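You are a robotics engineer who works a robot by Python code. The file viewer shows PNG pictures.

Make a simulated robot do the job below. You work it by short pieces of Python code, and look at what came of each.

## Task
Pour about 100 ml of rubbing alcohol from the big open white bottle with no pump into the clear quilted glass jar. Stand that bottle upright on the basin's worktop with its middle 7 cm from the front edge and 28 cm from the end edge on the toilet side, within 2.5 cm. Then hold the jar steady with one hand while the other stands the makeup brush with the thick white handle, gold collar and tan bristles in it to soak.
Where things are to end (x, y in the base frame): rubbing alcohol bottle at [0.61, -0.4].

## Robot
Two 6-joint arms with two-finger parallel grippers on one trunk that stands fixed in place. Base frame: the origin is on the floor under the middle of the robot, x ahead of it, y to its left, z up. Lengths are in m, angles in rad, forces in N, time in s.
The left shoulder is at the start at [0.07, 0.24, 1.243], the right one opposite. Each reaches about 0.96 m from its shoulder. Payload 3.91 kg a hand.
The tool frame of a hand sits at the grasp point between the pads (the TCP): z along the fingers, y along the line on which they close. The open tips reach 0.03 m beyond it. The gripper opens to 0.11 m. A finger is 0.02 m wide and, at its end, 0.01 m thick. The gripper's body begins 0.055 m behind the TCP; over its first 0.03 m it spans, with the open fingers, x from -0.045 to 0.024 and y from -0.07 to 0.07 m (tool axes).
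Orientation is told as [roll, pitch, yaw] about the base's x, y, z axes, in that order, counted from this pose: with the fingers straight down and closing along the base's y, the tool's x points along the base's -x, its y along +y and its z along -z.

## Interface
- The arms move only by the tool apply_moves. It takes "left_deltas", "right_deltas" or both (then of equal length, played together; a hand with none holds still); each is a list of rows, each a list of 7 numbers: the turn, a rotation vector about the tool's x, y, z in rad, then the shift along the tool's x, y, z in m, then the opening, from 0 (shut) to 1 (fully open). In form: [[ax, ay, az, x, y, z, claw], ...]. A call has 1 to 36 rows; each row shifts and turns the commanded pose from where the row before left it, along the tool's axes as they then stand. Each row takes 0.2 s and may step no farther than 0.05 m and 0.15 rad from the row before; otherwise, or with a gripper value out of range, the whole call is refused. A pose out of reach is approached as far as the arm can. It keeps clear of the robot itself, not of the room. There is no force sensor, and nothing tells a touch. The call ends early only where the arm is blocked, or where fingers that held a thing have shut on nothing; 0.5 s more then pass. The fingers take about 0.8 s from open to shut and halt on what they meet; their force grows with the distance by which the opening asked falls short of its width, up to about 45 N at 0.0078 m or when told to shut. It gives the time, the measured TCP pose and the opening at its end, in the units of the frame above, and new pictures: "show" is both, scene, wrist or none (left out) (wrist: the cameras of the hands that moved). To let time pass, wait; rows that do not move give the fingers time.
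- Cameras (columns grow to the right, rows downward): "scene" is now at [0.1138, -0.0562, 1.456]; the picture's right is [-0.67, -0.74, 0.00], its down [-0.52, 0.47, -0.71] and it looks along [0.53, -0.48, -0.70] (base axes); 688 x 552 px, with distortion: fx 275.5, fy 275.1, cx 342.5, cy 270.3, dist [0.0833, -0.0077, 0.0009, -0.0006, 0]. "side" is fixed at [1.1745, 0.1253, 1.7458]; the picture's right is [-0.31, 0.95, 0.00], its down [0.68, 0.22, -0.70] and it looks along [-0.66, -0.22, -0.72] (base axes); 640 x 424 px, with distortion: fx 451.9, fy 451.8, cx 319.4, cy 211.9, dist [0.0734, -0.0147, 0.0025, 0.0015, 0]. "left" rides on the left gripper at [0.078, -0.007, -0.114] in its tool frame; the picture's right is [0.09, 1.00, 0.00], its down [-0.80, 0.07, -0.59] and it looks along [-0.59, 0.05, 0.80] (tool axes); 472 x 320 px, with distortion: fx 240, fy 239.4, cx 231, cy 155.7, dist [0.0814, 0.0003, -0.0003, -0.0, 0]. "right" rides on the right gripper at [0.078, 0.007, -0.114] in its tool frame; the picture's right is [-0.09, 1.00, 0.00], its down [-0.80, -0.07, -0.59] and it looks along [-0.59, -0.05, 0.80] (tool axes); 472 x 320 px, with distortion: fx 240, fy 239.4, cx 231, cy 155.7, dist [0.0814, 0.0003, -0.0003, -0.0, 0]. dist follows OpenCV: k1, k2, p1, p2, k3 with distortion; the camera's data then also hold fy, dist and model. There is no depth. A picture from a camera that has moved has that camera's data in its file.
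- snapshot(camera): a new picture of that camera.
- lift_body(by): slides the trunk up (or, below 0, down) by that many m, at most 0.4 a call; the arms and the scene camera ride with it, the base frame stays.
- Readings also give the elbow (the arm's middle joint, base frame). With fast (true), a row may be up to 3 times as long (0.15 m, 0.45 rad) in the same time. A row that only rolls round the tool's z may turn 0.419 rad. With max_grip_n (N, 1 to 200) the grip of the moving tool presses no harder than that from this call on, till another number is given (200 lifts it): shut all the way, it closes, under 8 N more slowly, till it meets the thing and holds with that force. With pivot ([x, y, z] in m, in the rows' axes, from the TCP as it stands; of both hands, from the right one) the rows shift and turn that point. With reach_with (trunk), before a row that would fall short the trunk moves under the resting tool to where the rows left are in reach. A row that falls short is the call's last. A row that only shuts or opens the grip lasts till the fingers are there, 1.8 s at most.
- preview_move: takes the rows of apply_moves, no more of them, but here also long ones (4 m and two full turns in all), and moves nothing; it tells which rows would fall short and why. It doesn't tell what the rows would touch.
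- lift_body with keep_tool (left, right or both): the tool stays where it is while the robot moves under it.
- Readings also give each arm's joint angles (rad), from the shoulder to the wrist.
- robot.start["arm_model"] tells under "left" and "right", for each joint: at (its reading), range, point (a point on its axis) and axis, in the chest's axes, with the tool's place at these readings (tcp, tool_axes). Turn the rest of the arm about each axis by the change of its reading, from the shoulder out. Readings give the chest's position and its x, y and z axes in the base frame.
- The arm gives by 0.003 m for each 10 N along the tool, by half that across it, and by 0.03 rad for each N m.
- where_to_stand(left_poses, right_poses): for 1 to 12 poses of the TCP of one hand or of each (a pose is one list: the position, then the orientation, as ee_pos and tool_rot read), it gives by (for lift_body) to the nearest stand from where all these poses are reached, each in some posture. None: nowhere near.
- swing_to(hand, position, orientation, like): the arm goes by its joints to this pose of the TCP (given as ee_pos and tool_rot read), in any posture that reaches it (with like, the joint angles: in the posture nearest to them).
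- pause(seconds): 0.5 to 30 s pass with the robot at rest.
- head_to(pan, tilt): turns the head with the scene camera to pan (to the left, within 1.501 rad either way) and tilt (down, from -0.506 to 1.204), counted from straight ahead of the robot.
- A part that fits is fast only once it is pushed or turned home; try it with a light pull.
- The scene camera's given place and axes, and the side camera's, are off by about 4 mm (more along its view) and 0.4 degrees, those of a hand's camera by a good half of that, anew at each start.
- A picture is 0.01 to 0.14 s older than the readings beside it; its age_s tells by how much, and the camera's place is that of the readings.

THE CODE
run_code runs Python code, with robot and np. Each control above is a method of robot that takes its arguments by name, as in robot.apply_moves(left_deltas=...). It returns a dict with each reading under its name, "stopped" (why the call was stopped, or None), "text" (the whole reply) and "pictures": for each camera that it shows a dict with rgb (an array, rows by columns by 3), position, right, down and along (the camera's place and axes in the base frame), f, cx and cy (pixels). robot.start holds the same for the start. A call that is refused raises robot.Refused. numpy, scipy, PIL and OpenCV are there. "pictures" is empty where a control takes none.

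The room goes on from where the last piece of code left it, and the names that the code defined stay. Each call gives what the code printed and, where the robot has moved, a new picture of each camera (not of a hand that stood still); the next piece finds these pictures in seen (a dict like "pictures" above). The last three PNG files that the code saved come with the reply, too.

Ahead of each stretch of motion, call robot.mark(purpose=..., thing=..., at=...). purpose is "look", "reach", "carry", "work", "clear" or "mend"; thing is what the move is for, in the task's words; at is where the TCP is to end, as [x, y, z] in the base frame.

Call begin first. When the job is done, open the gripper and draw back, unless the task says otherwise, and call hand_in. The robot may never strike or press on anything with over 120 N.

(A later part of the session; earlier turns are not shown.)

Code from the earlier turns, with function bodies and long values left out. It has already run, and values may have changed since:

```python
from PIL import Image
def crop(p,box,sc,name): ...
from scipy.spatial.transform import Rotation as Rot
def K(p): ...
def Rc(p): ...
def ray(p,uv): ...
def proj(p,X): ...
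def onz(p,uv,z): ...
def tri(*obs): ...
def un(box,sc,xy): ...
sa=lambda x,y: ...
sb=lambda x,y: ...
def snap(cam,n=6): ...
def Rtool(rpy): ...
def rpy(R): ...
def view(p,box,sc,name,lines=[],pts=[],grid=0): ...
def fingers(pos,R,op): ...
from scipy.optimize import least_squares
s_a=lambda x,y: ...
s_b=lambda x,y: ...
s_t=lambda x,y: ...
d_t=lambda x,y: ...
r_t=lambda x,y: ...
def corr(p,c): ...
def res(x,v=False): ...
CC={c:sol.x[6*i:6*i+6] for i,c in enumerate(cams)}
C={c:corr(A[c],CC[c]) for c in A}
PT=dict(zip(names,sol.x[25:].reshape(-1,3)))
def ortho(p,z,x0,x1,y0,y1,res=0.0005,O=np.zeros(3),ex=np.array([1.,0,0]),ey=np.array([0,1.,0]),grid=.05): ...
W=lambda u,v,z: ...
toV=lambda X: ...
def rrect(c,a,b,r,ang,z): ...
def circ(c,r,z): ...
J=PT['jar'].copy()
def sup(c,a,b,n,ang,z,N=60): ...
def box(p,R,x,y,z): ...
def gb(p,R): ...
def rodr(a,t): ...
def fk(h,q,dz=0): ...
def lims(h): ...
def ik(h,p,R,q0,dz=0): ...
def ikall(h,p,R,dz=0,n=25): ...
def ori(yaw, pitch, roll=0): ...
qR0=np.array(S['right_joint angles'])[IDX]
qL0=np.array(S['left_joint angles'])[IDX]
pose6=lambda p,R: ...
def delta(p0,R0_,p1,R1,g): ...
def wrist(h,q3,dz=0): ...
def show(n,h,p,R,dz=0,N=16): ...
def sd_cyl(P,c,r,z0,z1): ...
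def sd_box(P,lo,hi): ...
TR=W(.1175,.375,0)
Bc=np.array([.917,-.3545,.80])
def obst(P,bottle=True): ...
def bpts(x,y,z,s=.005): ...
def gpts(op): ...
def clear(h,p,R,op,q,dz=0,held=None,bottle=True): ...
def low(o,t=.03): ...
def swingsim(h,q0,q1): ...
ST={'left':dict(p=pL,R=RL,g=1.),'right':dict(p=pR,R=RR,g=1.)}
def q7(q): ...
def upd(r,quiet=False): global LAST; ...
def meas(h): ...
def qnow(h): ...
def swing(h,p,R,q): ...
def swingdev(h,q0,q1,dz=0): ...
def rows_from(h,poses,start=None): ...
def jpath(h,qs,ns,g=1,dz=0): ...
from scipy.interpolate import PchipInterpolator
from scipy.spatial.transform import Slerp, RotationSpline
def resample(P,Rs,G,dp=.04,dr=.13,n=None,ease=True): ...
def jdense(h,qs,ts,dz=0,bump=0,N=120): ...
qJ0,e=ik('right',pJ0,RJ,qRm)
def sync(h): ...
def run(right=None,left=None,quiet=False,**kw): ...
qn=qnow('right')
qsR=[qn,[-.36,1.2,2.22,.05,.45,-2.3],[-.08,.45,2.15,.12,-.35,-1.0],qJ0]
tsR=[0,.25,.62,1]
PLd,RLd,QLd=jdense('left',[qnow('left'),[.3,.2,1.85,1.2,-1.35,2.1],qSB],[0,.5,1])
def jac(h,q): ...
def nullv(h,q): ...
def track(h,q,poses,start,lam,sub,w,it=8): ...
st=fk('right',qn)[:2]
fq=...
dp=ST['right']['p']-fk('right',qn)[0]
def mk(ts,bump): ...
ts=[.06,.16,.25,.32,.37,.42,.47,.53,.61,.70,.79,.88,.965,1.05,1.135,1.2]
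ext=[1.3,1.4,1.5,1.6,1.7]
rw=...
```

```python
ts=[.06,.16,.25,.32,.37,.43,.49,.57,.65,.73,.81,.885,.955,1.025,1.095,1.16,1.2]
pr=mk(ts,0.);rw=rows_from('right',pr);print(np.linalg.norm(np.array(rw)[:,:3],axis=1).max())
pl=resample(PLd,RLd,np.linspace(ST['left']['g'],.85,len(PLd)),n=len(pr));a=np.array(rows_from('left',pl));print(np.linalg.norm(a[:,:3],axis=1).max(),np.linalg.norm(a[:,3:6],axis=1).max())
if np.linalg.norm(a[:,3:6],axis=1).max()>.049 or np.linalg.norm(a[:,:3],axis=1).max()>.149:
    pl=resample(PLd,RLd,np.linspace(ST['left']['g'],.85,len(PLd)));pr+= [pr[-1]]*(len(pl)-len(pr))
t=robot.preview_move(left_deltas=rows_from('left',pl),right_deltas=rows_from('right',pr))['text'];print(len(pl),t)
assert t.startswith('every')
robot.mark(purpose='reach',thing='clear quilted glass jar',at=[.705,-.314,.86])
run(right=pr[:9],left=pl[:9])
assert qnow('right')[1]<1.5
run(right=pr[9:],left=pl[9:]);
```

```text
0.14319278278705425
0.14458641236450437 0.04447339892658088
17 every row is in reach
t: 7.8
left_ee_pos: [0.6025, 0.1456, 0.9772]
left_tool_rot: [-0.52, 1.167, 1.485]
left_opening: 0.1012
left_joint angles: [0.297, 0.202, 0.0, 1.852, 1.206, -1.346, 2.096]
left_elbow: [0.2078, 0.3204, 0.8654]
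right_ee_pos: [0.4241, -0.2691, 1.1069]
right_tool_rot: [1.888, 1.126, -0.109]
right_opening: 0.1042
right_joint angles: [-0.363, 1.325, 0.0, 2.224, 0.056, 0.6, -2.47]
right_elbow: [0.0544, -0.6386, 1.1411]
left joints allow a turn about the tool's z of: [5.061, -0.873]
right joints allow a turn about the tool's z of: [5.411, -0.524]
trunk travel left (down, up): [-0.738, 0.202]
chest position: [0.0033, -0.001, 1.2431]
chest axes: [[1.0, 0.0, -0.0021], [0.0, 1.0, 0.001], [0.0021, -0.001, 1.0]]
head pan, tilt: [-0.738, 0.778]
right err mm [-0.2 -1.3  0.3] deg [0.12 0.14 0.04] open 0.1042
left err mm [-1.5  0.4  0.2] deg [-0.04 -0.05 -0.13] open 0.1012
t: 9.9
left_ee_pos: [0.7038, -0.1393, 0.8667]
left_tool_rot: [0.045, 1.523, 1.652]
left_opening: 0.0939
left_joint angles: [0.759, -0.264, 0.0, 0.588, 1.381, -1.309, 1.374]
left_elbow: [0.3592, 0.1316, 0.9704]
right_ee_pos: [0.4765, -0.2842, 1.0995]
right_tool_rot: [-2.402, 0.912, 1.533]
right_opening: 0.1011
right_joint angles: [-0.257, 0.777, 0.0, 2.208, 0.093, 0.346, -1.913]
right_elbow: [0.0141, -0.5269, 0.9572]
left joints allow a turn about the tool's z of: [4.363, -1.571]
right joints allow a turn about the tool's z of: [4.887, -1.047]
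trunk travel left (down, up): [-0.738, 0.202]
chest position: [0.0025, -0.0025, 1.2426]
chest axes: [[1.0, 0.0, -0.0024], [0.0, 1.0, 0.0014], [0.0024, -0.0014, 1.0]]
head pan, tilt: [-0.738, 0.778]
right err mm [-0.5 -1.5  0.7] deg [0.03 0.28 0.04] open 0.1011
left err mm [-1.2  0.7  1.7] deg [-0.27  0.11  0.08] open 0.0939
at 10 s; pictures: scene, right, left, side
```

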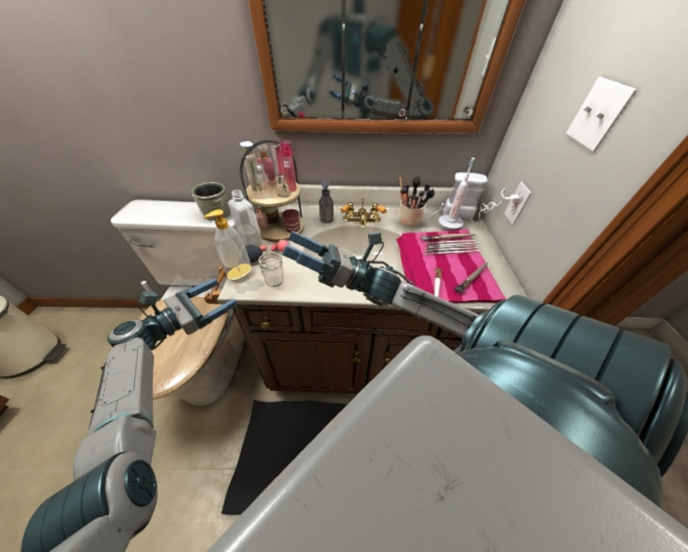

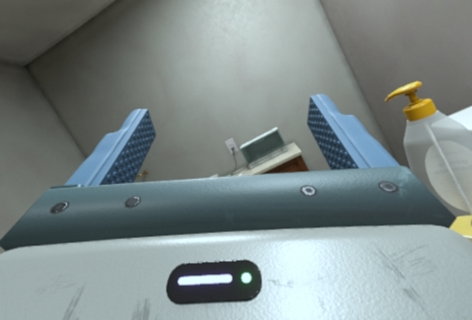

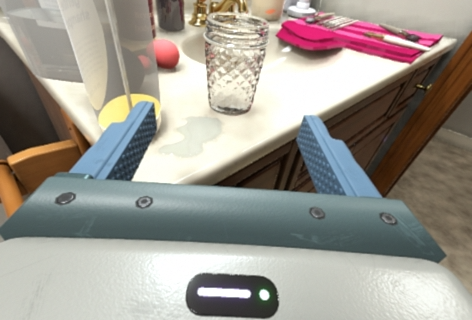

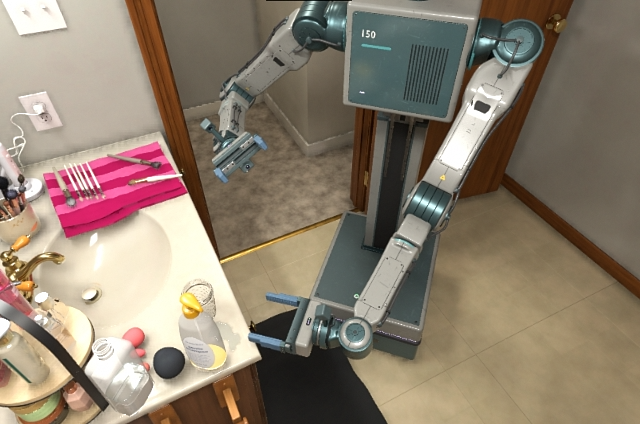

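```python
L1=snap('left',8)
FL=fingers(*meas('left'),.0939)
Lj=[circ(J,.034,.889),circ(J,.026,.80)]
view(L1,(0,0,472,200),3,'a.png',Lj+FL+[[W(0,0,.8),W(.3,0,.8),W(.6,0,.8),W(.93,0,.8)]],pts=[PT[k] for k in('psponge','bend','bcol','btip','tc1','tc3','orange')])
view(L1,(180,0,300,130),9,'b.png',Lj);
```

```text
at 10 s; pictures: a.png, b.png
```

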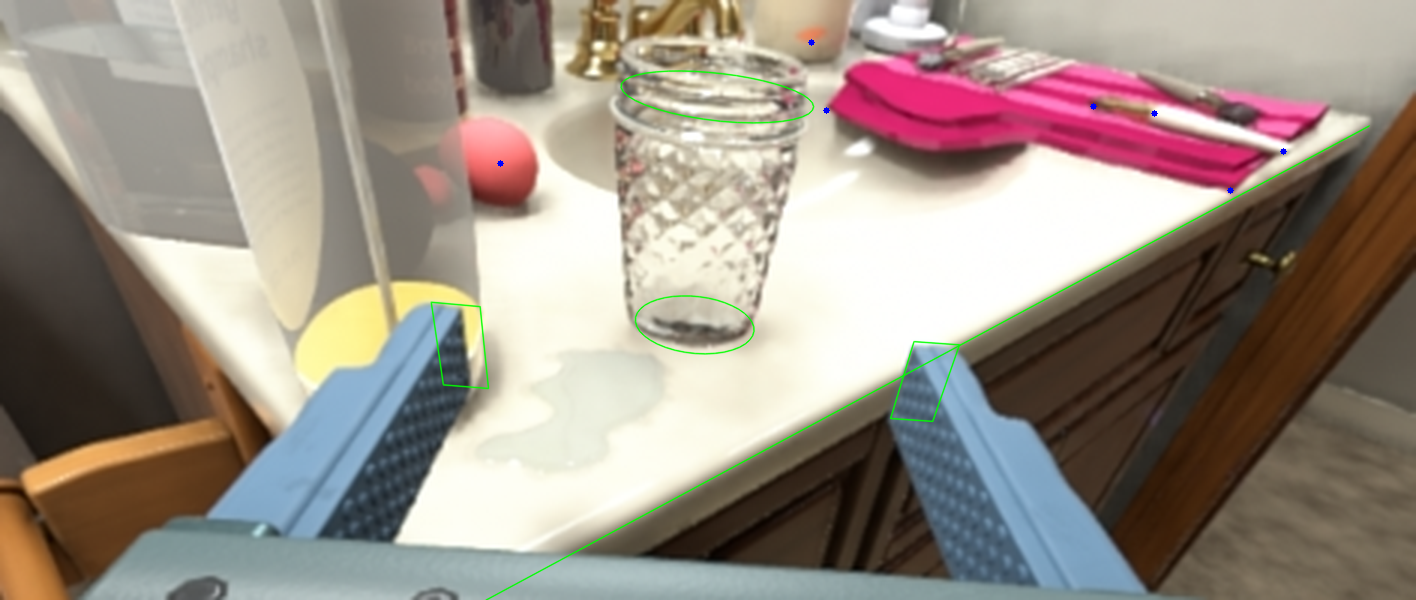

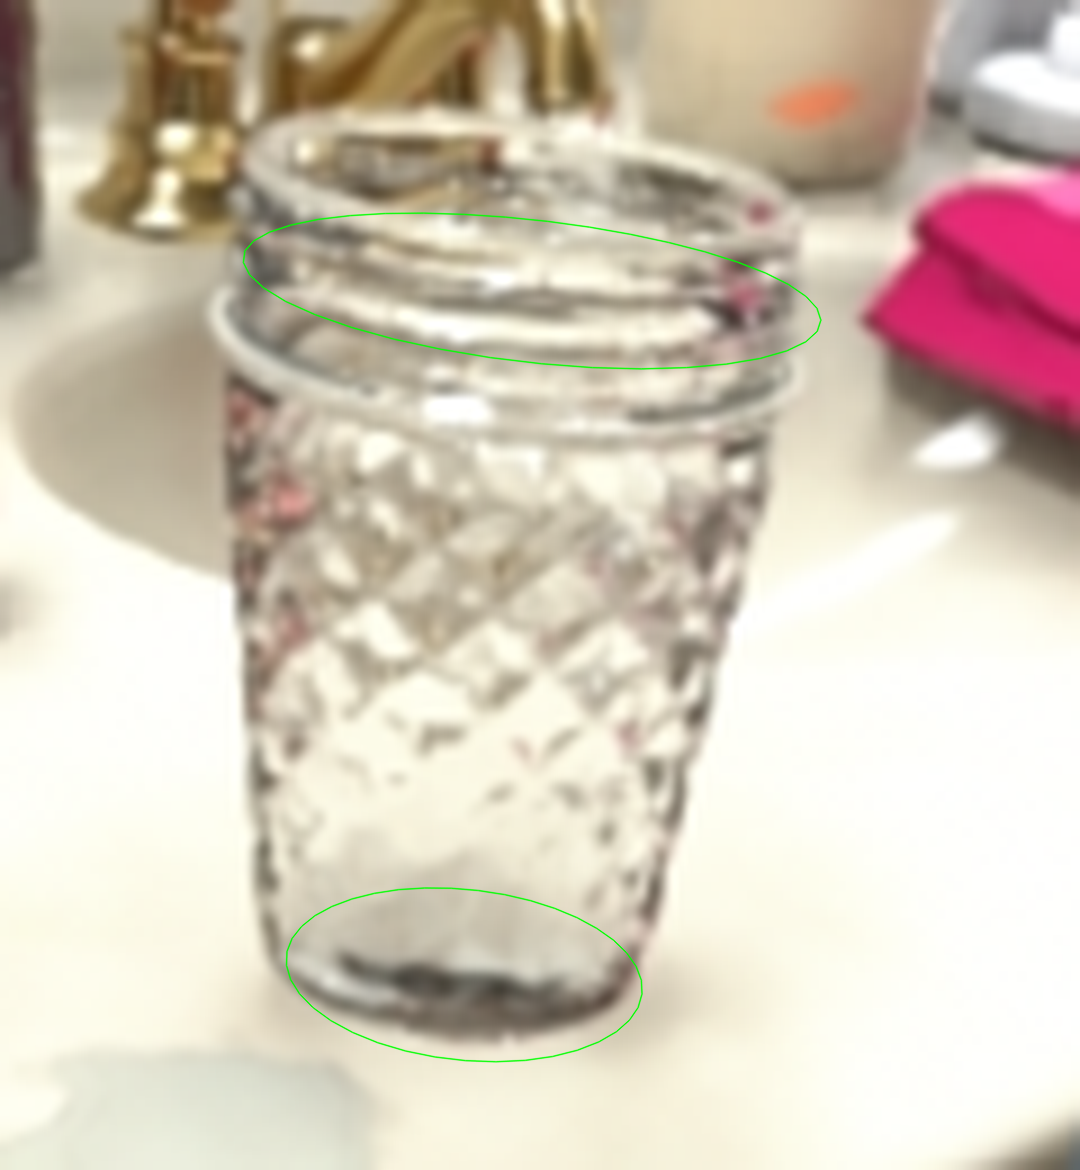

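```python
l3=lambda x,y:un((0,0),3,(x,y))
pLm,RLm=meas('left')
kp=[(PT['psponge'],l3(491,160),1.),(PT['bend'],l3(1290,149),1.),(PT['bcol'],l3(1157,112),.7),(PT['tc1'],l3(1228,185),1),(PT['tc3'],un((180,0),9,(863,320)),1),(PT['orange'],un((180,0),9,(812,102)),.7),
 (pLm+RLm@[.01,-.047,.0275],l3(463,306),.7),(pLm+RLm@[.01,.047,.0275],l3(916,346),.7),(pLm+RLm@[-.01,.047,.0275],l3(889,421),.7),(pLm+RLm@[-.01,-.047,.0275],l3(469,388),.7),
 (W(.0385,.048,.8),l3(478,452),1.5),(W(.126,.063,.8),l3(660,360),3)]
def f(c):
    q=corr(L1,c);return np.r_[np.concatenate([(proj(q,X)[0]-uv)/s for X,uv,s in kp]),c[:3]/.005,c[3:]/.0025]
s=least_squares(f,np.zeros(6),loss='soft_l1',x_scale=.003);print(s.x,s.fun.round(1));CC['left']=s.x
L1c=corr(L1,s.x)
J=np.array([.7052,-.3136,0])
Lj=[circ(J,.033,.898),circ(J,.035,.880),circ(J,.032,.872),circ(J,.0275,.81),circ(J,.024,.80)]
i1=view(L1c,(190,0,290,130),7,None,Lj);i2=view(C['scene'],(250,240,295,298),910/58,None,Lj)
Image.fromarray(np.hstack([i1[:909],i2[:909]])).save('a.png')
Lb=[sup(Bc,.039,.031,4,0,z) for z in(.803,.872)]
i1=view(L1c,(0,0,130,100),7,None,Lb);i2=view(L1c,(0,0,130,100),7,None);Image.fromarray(np.vstack([i1,i2])).save('b.png')
```

```text
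[-0.0038  0.0012 -0.0028  0.0016 -0.0004  0.0038] [ 1.3 -0.9 -1.4 -0.2 -0.4 -1.2  1.6  0.7 -0.6 -0.2  0.6  1.5 -0.3 -0.4 -0.9 -1.5  0.3  0.5  1.5  0.9 -0.5  2.4 -0.2 -0.  -0.8  0.2 -0.6  0.6 -0.1  1.5]
at 10 s; pictures: a.png, b.png
```

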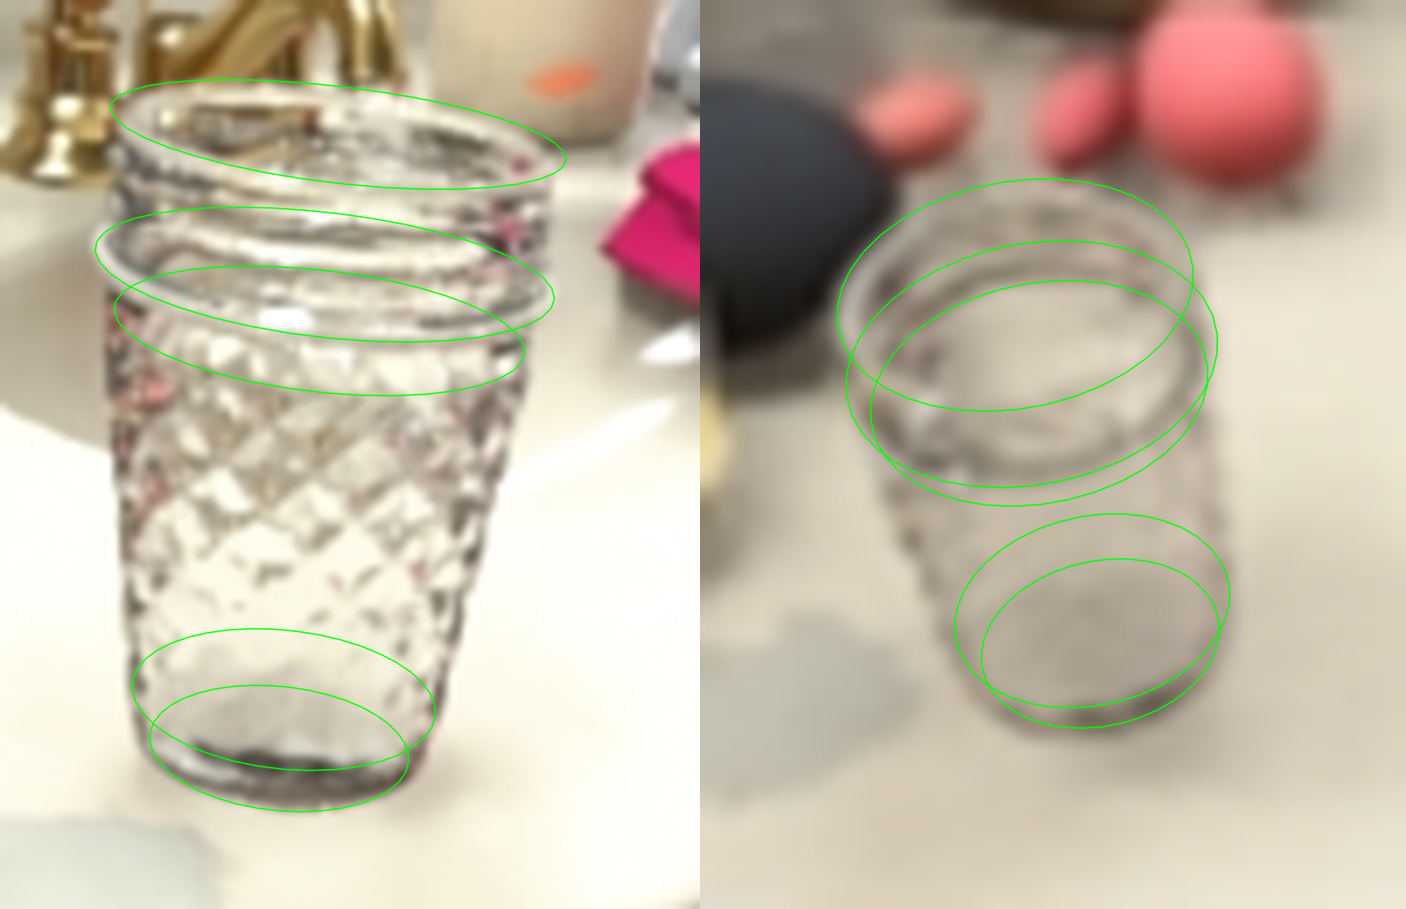

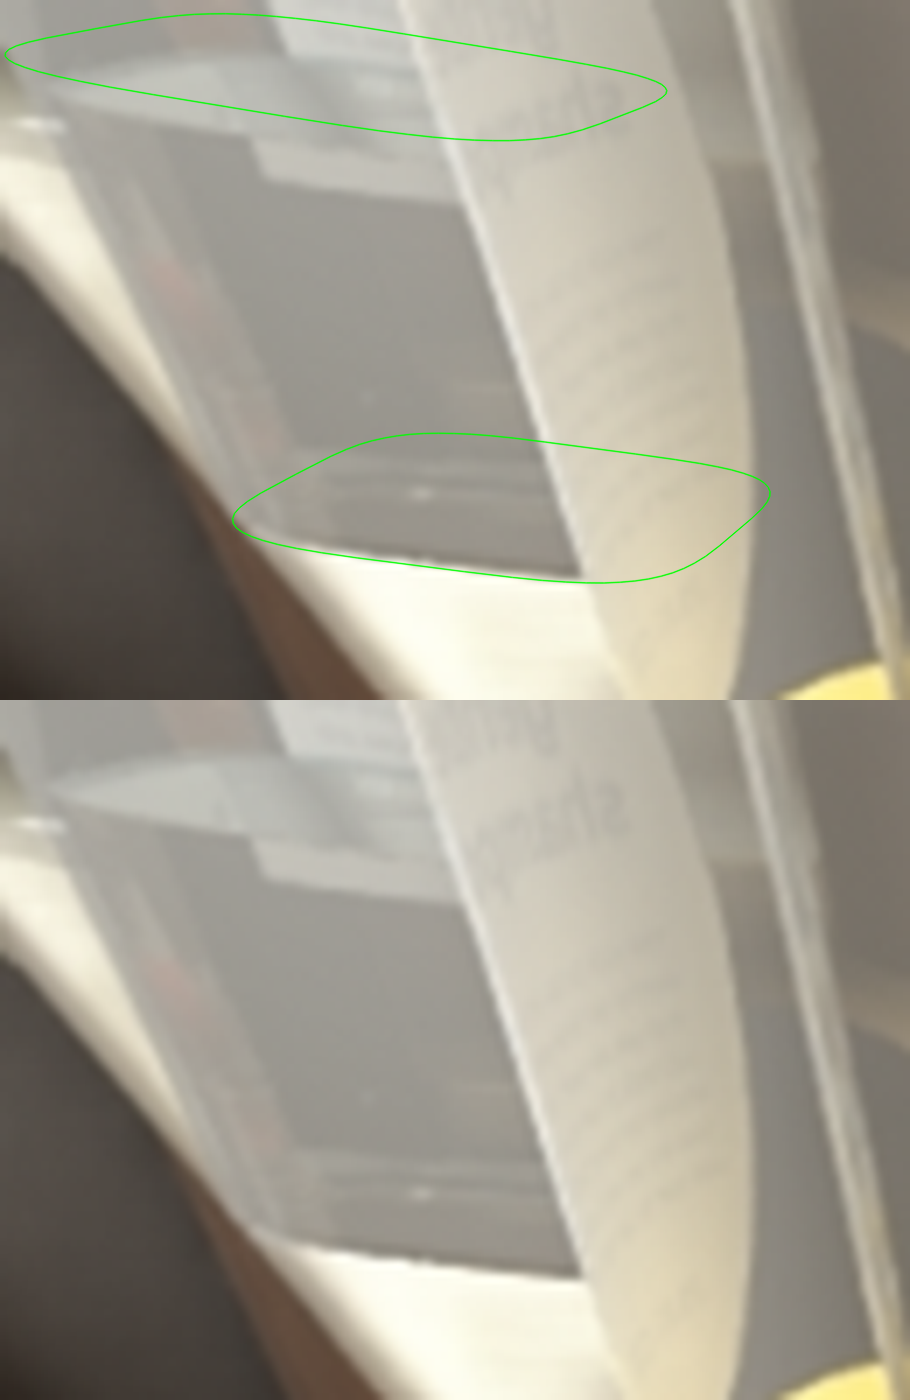

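```python
J=np.array([.7055,-.3131,0]);Jc=J.copy()
robot.mark(purpose='reach',thing='clear quilted glass jar',at=[.699,-.313,.858])
for p,pit in[([.62,-.313,.925],30),([.6,-.313,.95],30),([.58,-.314,1.0],25)]:
    q,e=ik('right',np.array(p),ori(0,pit,180),qJ0);print(swingdev('right',qnow('right'),q))
    try: swing('right',p,ori(0,pit,180),q);break
    except robot.Refused as ex: print('refused',ex)
```

```text
(np.float64(0.04903799010029652), np.float64(0.0), np.float64(0.2595878201908076))
t: 13.5
left_ee_pos: [0.7048, -0.1396, 0.8653]
left_tool_rot: [0.075, 1.52, 1.68]
left_opening: 0.0939
left_joint angles: [0.756, -0.265, 0.0, 0.592, 1.377, -1.309, 1.377]
left_elbow: [0.3572, 0.1355, 0.9669]
right_ee_pos: [0.6193, -0.3126, 0.9252]
right_tool_rot: [0.001, -1.043, 0.003]
right_opening: 0.1011
right_joint angles: [0.12, 0.267, 0.0, 2.014, 0.183, -1.077, 0.126]
right_elbow: [0.1356, -0.3456, 0.8512]
trunk travel left (down, up): [-0.738, 0.202]
chest position: [0.0033, -0.001, 1.2429]
chest axes: [[1.0, 0.0, -0.0031], [0.0, 1.0, 0.0011], [0.0031, -0.0011, 1.0]]
head pan, tilt: [-0.738, 0.778]
at 13 s; pictures: scene, right, side
```

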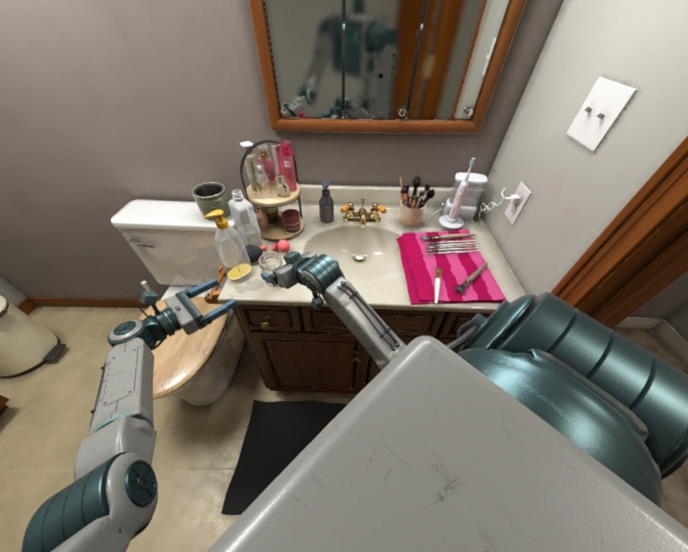

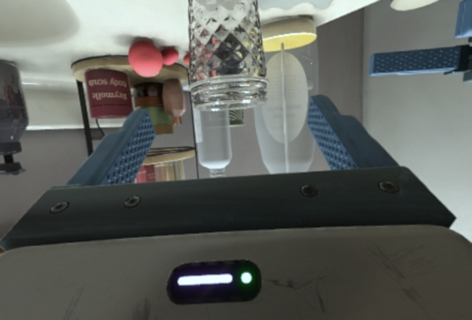

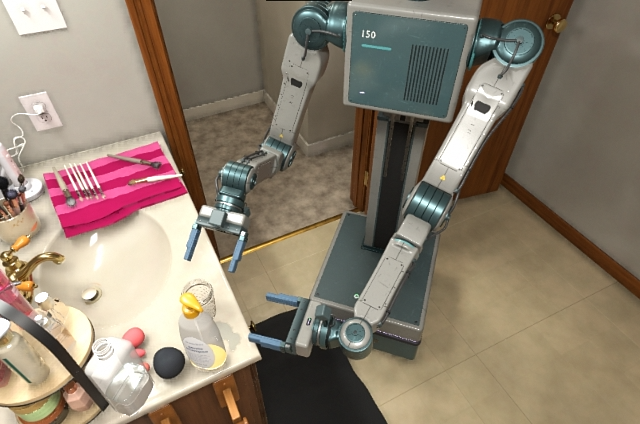

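```python
def sn(c,n=6):return corr(snap(c,n),CC[c])
R1=sn('right')
def jarL(J):return [circ(J,.0325,.8975),circ(J,.035,.880),circ(J,.029,.81)]
Lb=[sup(Bc,.039,.031,4,0,z) for z in(.968,)]+[circ(Bc,.015,1.013),circ(TR,.097,.947),circ(TR,.097,.962)]
im=view(R1,(130,0,340,190),6,None,jarL(J)+Lb,pts=[PT['psponge']]);Image.fromarray(im[::-1,::-1]).save('a.png')
```

```text
at 13 s; pictures: a.png
```

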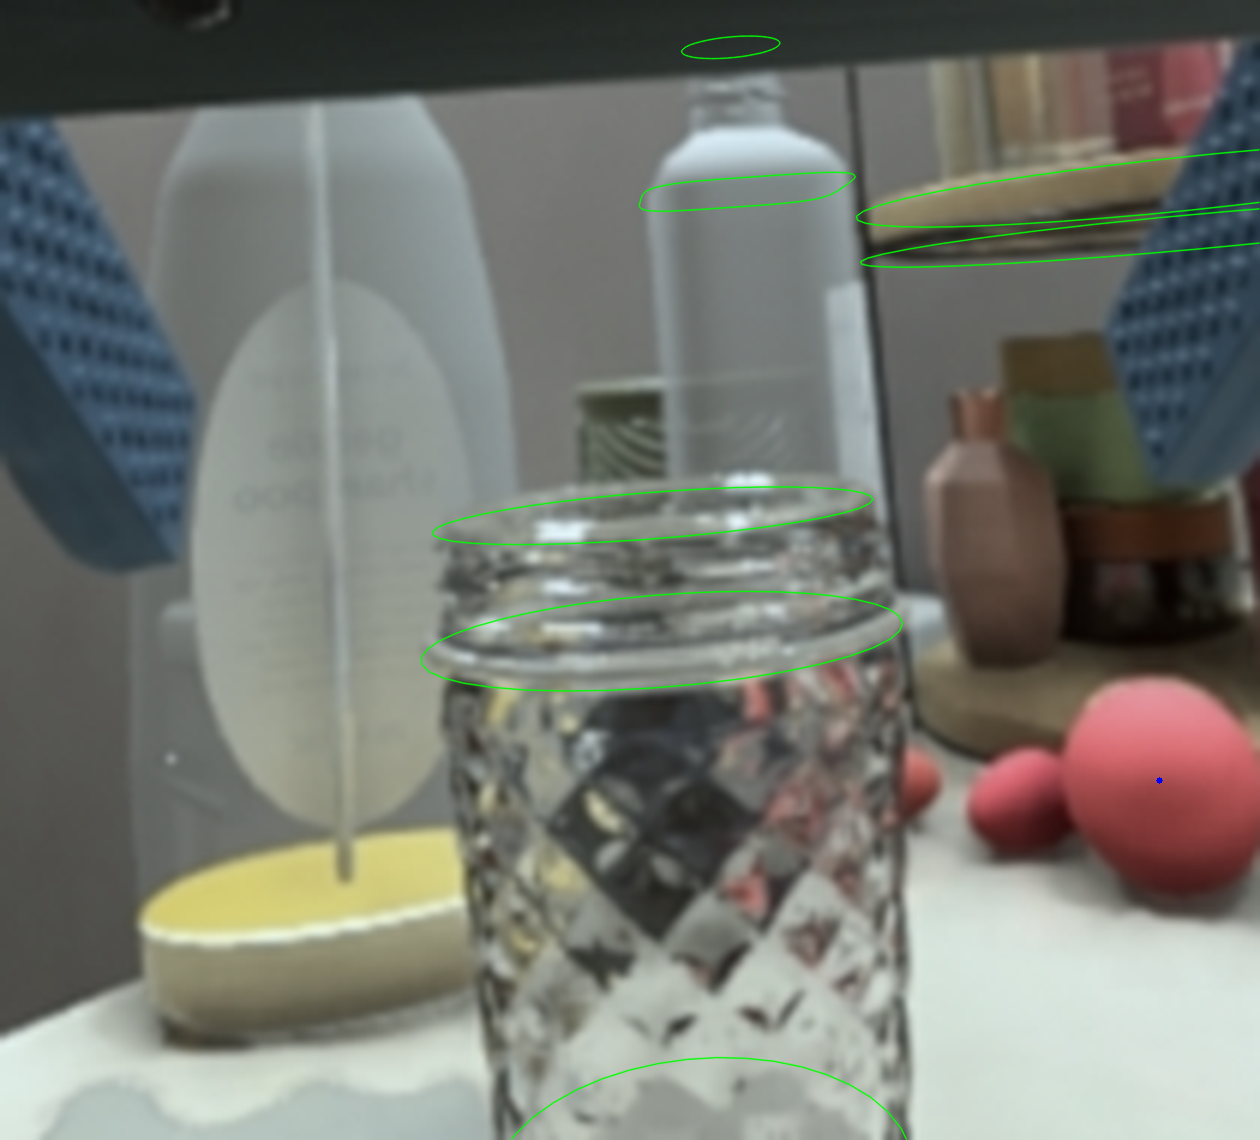

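```python
def dense(h,wps,N=200,dp=.04,dr=.13):
    P=np.array([ST[h]['p']]+[w[0] for w in wps],float);Rs=Rot.from_matrix([ST[h]['R']]+[w[1] for w in wps]);G=[ST[h]['g']]+[w[2] for w in wps]
    c=np.maximum(np.linalg.norm(np.diff(P,axis=0),axis=1)/dp,(Rs[:-1].inv()*Rs[1:]).magnitude()/dr)+1e-6;s=np.r_[0,np.cumsum(c)];t=np.linspace(0,s[-1],N)
    return PchipInterpolator(s,P)(t),Slerp(s,Rs)(t).as_matrix(),np.interp(t,s,G)
def path(h,wps,dp=.03,dr=.12,n=None):
    P,Rs,G=dense(h,wps,dp=dp,dr=dr);return resample(P,Rs,G,dp,dr,n)
def grip(h,g,**kw):return run(**{h:[(ST[h]['p'],ST[h]['R'],g)]},**kw)
J=np.array([.7055,-.3135,0]);RJ=ori(0,30,180);pG=np.array([.699,-.3135,.858])
robot.mark(purpose='reach',thing='clear quilted glass jar',at=pG.tolist())
run(right=path('right',[(pG,RJ,.8)],dp=.025),quiet=True)
grip('right',0,max_grip_n=15);
```

```text
right err mm [ 0.1 -0.4 -0.6] deg [-0.2   0.18  0.17] open 0.088
t: 17.9
left_ee_pos: [0.7048, -0.1396, 0.8653]
left_tool_rot: [0.074, 1.52, 1.679]
left_opening: 0.0939
left_joint angles: [0.756, -0.265, 0.0, 0.593, 1.377, -1.309, 1.377]
left_elbow: [0.3572, 0.1355, 0.9669]
right_ee_pos: [0.6999, -0.3131, 0.8576]
right_tool_rot: [0.005, -1.05, -0.002]
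right_opening: 0.0648
right_joint angles: [0.239, 0.188, 0.0, 1.665, 0.176, -0.852, 0.019]
right_elbow: [0.1836, -0.3175, 0.8589]
right joints allow a turn about the tool's z of: [2.967, -2.967]
trunk travel left (down, up): [-0.738, 0.202]
chest position: [0.0035, -0.0009, 1.2429]
chest axes: [[1.0, 0.0, -0.0032], [0.0, 1.0, 0.001], [0.0032, -0.001, 1.0]]
head pan, tilt: [-0.738, 0.778]
right err mm [ 0.9  0.4 -0.4] deg [ 0.14 -0.16  0.13] open 0.0648
at 18 s; pictures: scene, right, side
```

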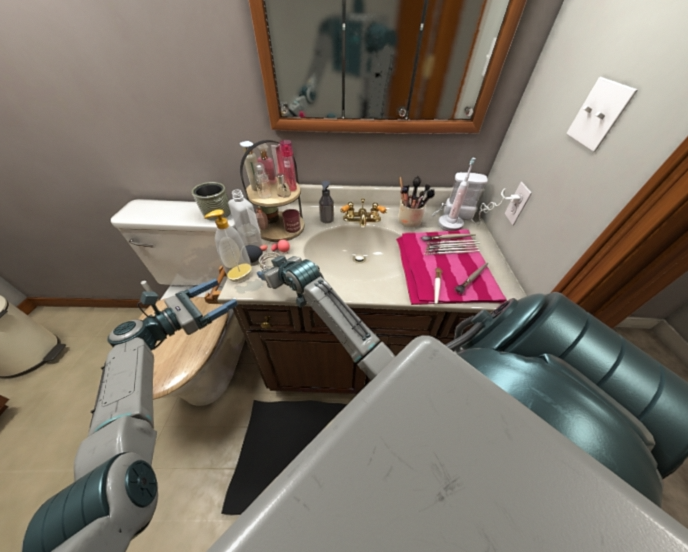

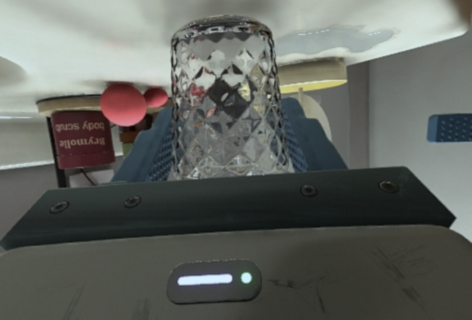

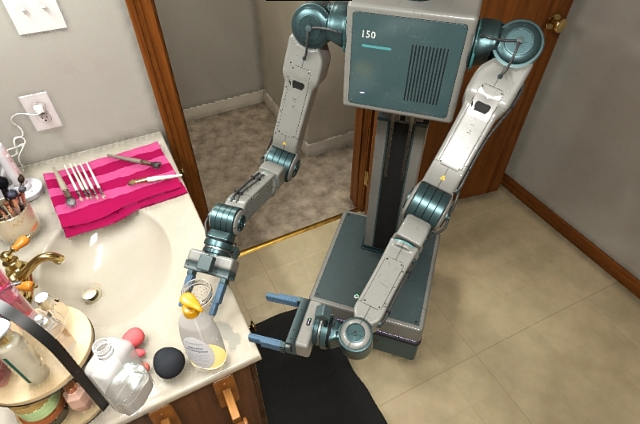

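```python
d=np.array([.003,.0445,0]);pG2=pG+d
robot.mark(purpose='carry',thing='clear quilted glass jar',at=pG2.tolist())
ps=[(pG+d*s+[0,0,h],RJ,0) for s,h in[(.02,.004),(.2,.008),(.5,.009),(.8,.007),(.97,.003),(1,.001),(1,0)]]
run(right=ps,quiet=True)
Jc=J+d
robot.mark(purpose='clear',thing='clear quilted glass jar',at=[.695,-.275,.94])
grip('right',.8,quiet=True)
RB=ori(1,21,180)
ps=path('right',[(pG2+[-.01,0,.068],ori(0,27,180),.8),([.705,-.30,.952],ori(0,24,180),.75),([.745,-.358,.948],RB,.7),([.81,-.361,.928],RB,.7)])
q=qnow('right')
for p,R,g in ps:q,e=ik('right',p,R,q);print(p.round(3),low(clear('right',p,R,g*.11,q),.025))
robot.mark(purpose='reach',thing='rubbing alcohol bottle',at=[.907,-.355,.915])
run(right=ps);
```

```text
right err mm [-0.6  0.6 -0.6] deg [0.17 0.01 0.13] open 0.0645
right err mm [-0.4  0.1 -1.7] deg [ 0.23 -0.05  0.11] open 0.0885
[ 0.698 -0.269  0.872] {'fing-jar': 0.009, 'body-jar': 0.024}
[ 0.693 -0.269  0.899] {'fing-jar': 0.009}
[ 0.692 -0.269  0.928] {'fing-jar': 0.017}
[ 0.699 -0.287  0.948] {}
[ 0.711 -0.312  0.952] {}
[ 0.723 -0.337  0.951] {}
[ 0.742 -0.357  0.948] {}
[ 0.77  -0.36   0.942] {}
[ 0.797 -0.361  0.933] {'fing-pump': 0.021}
[ 0.81  -0.361  0.928] {'fing-pump': 0.019}
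t: 23.5
left_ee_pos: [0.7047, -0.1396, 0.8653]
left_tool_rot: [0.074, 1.52, 1.679]
left_opening: 0.0939
left_joint angles: [0.754, -0.265, 0.0, 0.599, 1.375, -1.309, 1.379]
left_elbow: [0.3548, 0.1322, 0.9694]
right_ee_pos: [0.8091, -0.3592, 0.9262]
right_tool_rot: [0.013, -1.202, 0.004]
right_opening: 0.0768
right_joint angles: [0.508, 0.246, 0.0, 1.372, 0.326, -0.682, -0.099]
right_elbow: [0.2806, -0.3394, 0.9047]
right joints allow a turn about the tool's z of: [2.967, -2.793]
trunk travel left (down, up): [-0.738, 0.202]
chest position: [0.0044, -0.0016, 1.2421]
chest axes: [[1.0, 0.0, -0.0035], [0.0, 1.0, 0.0011], [0.0035, -0.0011, 1.0]]
head pan, tilt: [-0.738, 0.778]
right err mm [-0.9  1.8 -1.8] deg [ 0.27  0.13 -0.08] open 0.0768
at 24 s; pictures: scene, right, side
```

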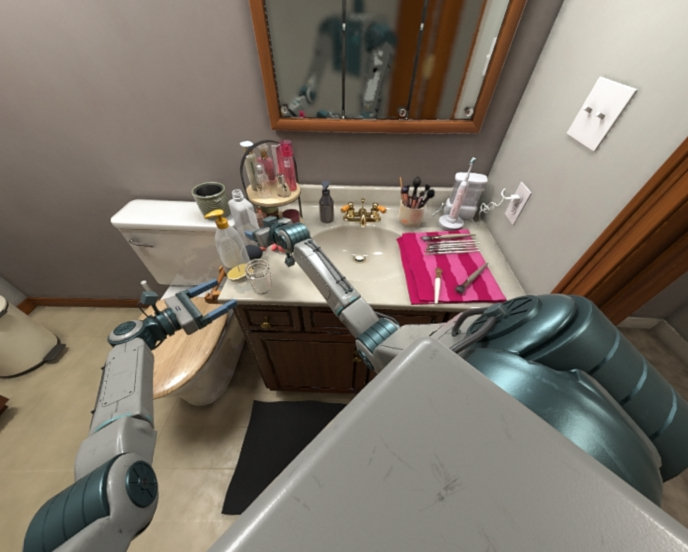

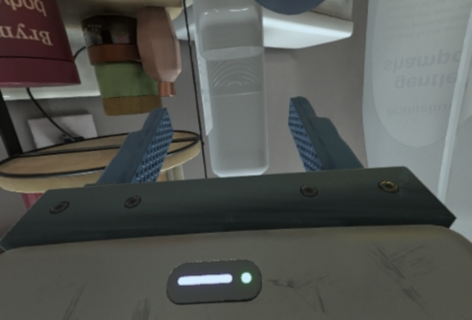

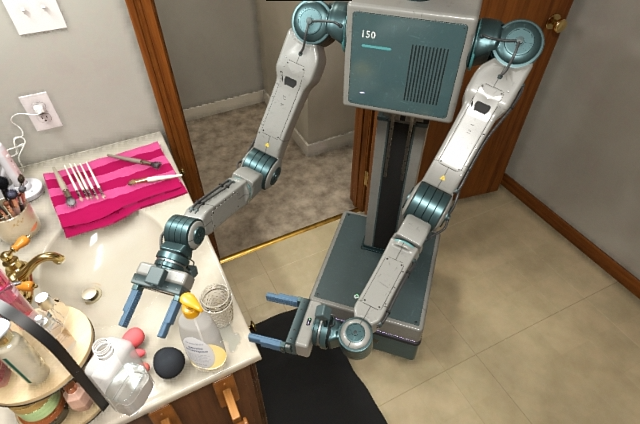

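```python
R2=sn('right');S2=sn('side');L2=sn('left',10)
def enh(im,lo=1,hi=99):
    a,b=np.percentile(im,[lo,hi]);return np.clip((im.astype(float)-a)/(b-a)*255,0,255).astype(np.uint8)
Bc=np.array([.917,-.355,.80])
Lb=[sup(Bc,.039,.029,4,0,z) for z in(.868,.968)]
R2e=dict(R2);R2e['rgb']=np.clip((R2['rgb'].astype(float)-50)*2.2,0,255).astype(np.uint8)
i1=view(R2e,(175,0,290,190),6,None,Lb);i2=view(R2e,(175,0,290,190),6,None);Image.fromarray(np.hstack([i1[::-1,::-1],i2[::-1,::-1]])).save('a.png')
view(S2,(60,240,260,424),6,'b.png',Lb+fingers(*meas('right'),.0768)+jarL(Jc))
view(L2,(100,0,340,170),5,'c.png',jarL(Jc));
```

```text
at 24 s; pictures: a.png, b.png, c.png
```

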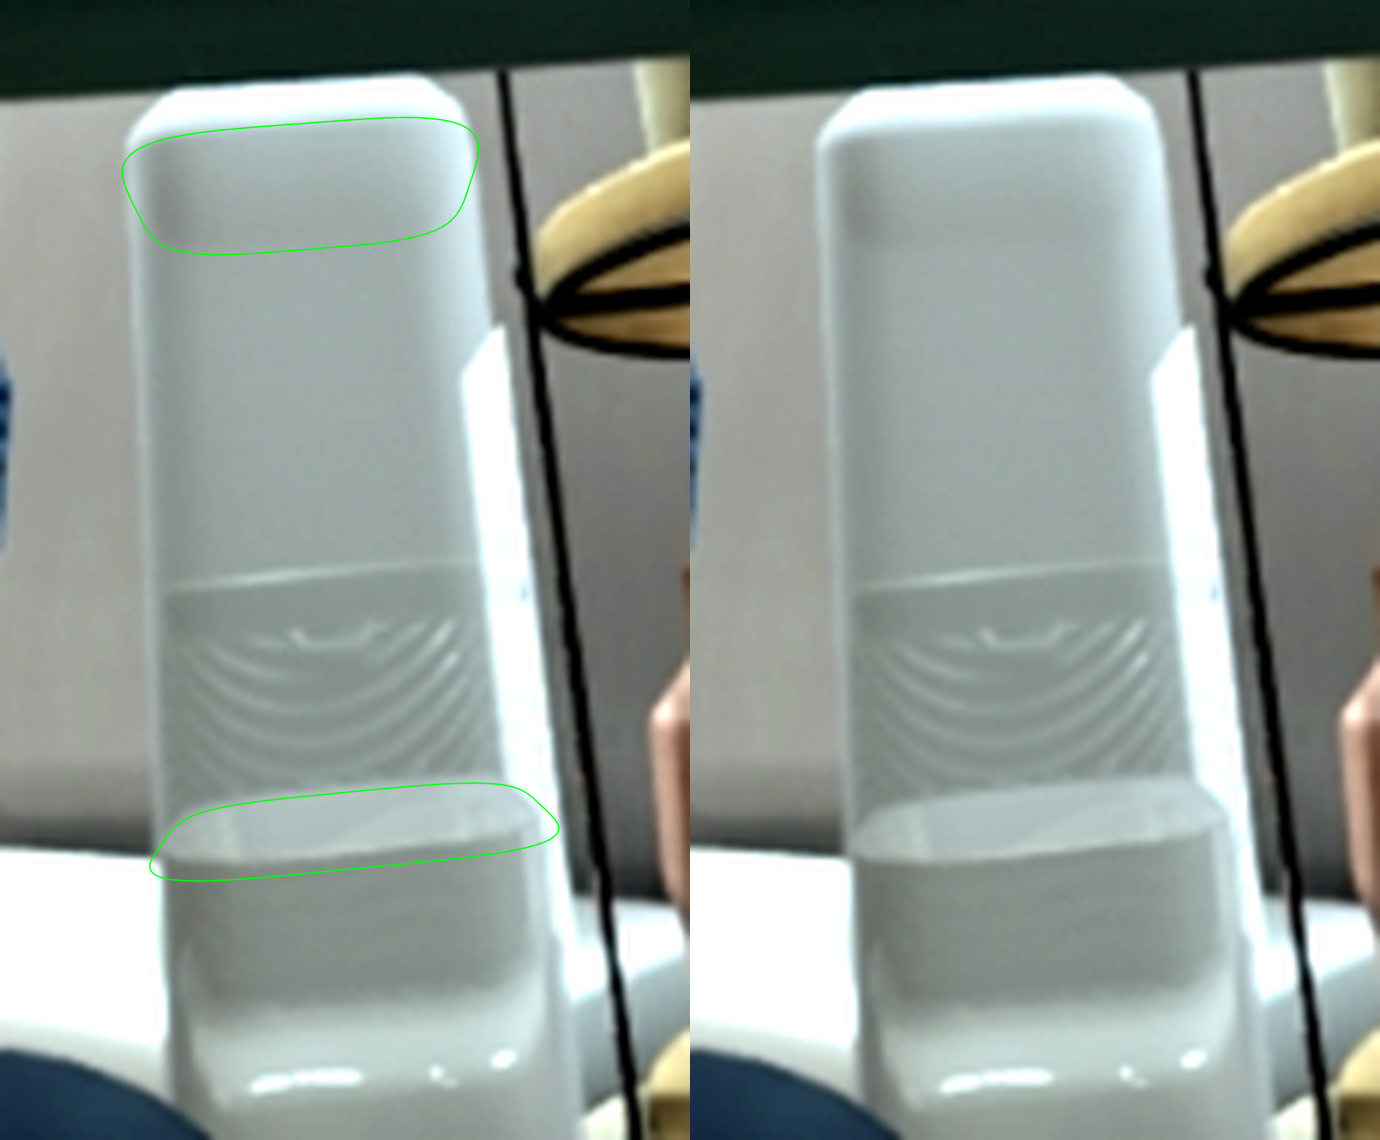

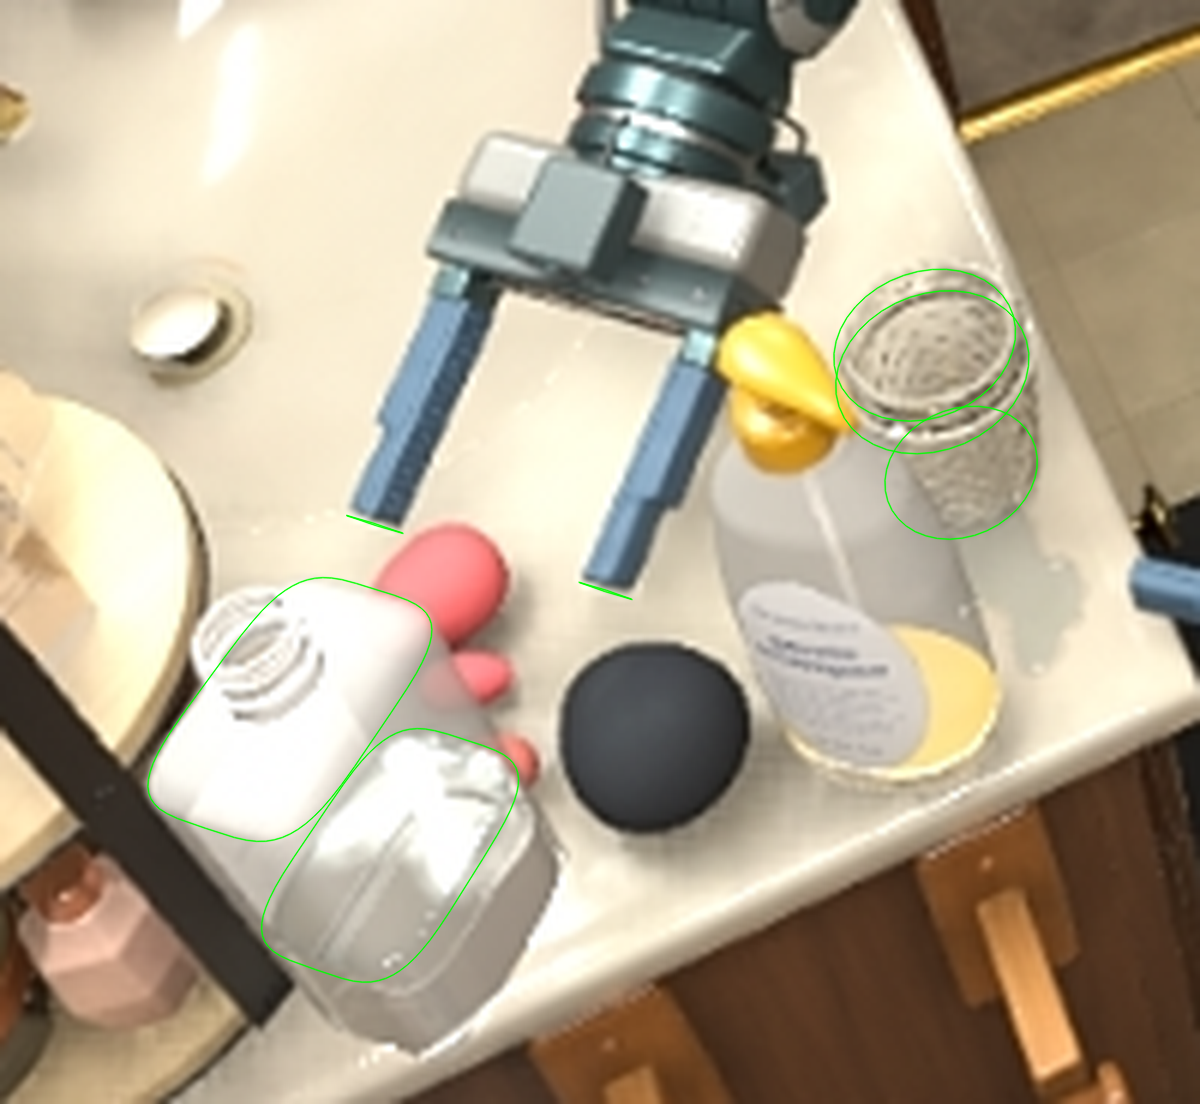

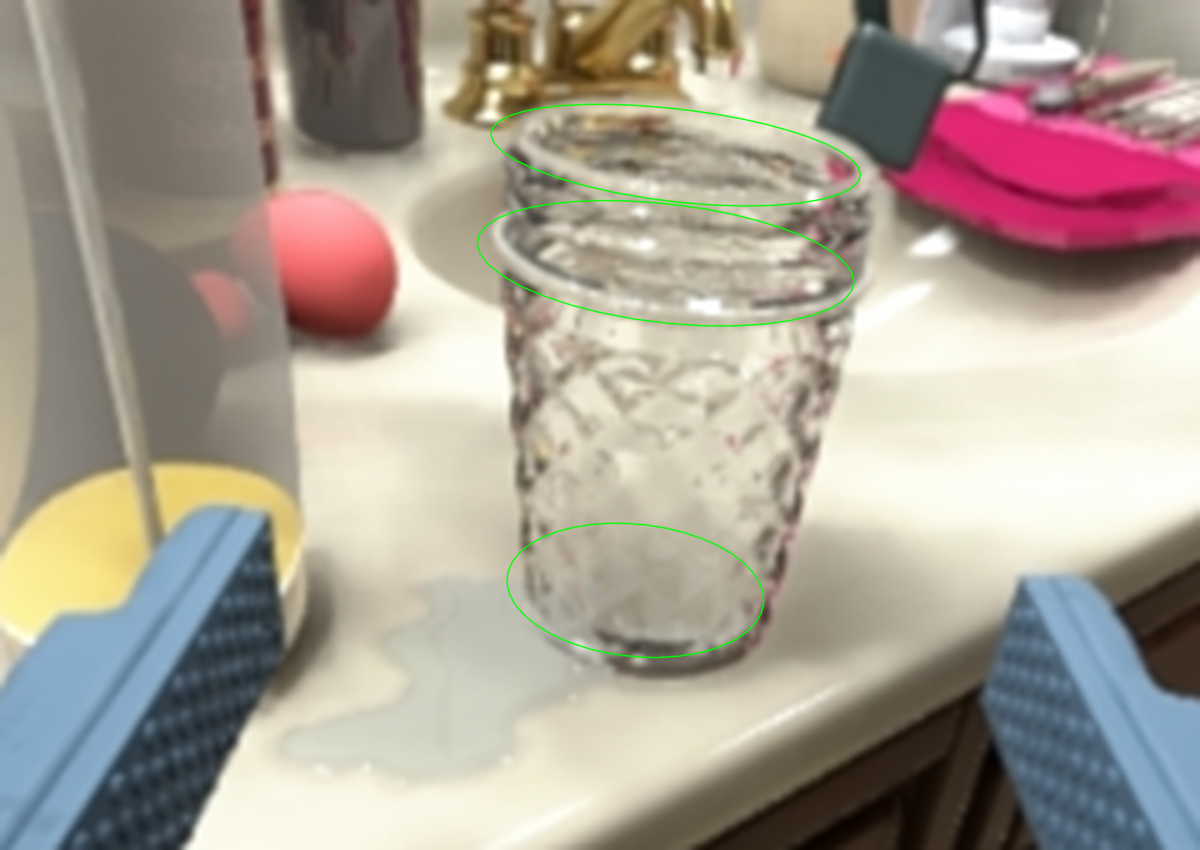

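```python
Jc=np.array([.7062,-.269,0]);Bc=np.array([.9165,-.355,.80])
RB=ori(0,20,180);pB=np.array([.9075,-.356,.912])
ps=path('right',[([.85,-.357,.919],RB,.69),(pB,RB,.68)],dp=.022)
q=qnow('right')
for p,R,g in ps:q,e=ik('right',p,R,q);print(p.round(3),low(clear('right',p,R,g*.11,q),.02))
print(robot.preview_move(right_deltas=rows_from('right',ps))['text'])
robot.mark(purpose='reach',thing='rubbing alcohol bottle',at=pB.tolist())
run(right=ps,quiet=True)
grip('right',0,max_grip_n=25);
```

```text
[ 0.82  -0.36   0.926] {'fing-pump': 0.018}
[ 0.839 -0.358  0.921] {'fing-pump': 0.016, 'fing-bottle': 0.017, 'body-pump': 0.019}
[ 0.858 -0.357  0.918] {'fing-bottle': 0.007, 'body-pump': 0.009, 'fing-pump': 0.015, 'fing-ontray': 0.016}
[ 0.878 -0.356  0.915] {'fing-bottle': 0.005, 'body-pump': 0.006, 'fing-ontray': 0.007, 'fing-pump': 0.016, 'fing-shelf': 0.019}
[ 0.898 -0.356  0.913] {'fing-ontray': 0.002, 'fing-bottle': 0.006, 'body-pump': 0.007, 'fing-shelf': 0.015, 'body-bottle': 0.018, 'body-shelf': 0.018, 'fing-post': 0.02}
[ 0.908 -0.356  0.912] {'fing-ontray': 0.001, 'fing-bottle': 0.005, 'body-bottle': 0.008, 'fing-post': 0.01, 'body-pump': 0.01, 'body-shelf': 0.01, 'fing-shelf': 0.013}
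every row is in reach
right err mm [-0.3  0.7  1.5] deg [0.06 0.04 0.05] open 0.0768
t: 27.2
left_ee_pos: [0.7048, -0.1395, 0.8654]
left_tool_rot: [0.07, 1.52, 1.675]
left_opening: 0.0939
left_joint angles: [0.752, -0.265, 0.0, 0.6, 1.375, -1.309, 1.381]
left_elbow: [0.353, 0.1313, 0.9689]
right_ee_pos: [0.9076, -0.3552, 0.9135]
right_tool_rot: [0.015, -1.219, -0.011]
right_opening: 0.055
right_joint angles: [0.78, 0.176, 0.0, 0.871, 0.384, -0.45, -0.269]
right_elbow: [0.3707, -0.3109, 0.9727]
right joints allow a turn about the tool's z of: [3.316, -2.618]
trunk travel left (down, up): [-0.738, 0.202]
chest position: [0.0046, -0.0013, 1.2421]
chest axes: [[1.0, 0.0, -0.0037], [0.0, 1.0, 0.0008], [0.0037, -0.0008, 1.0]]
head pan, tilt: [-0.738, 0.778]
right err mm [0.1 0.8 1.5] deg [0.3  0.15 0.18] open 0.055
at 27 s; pictures: scene, right, side
```

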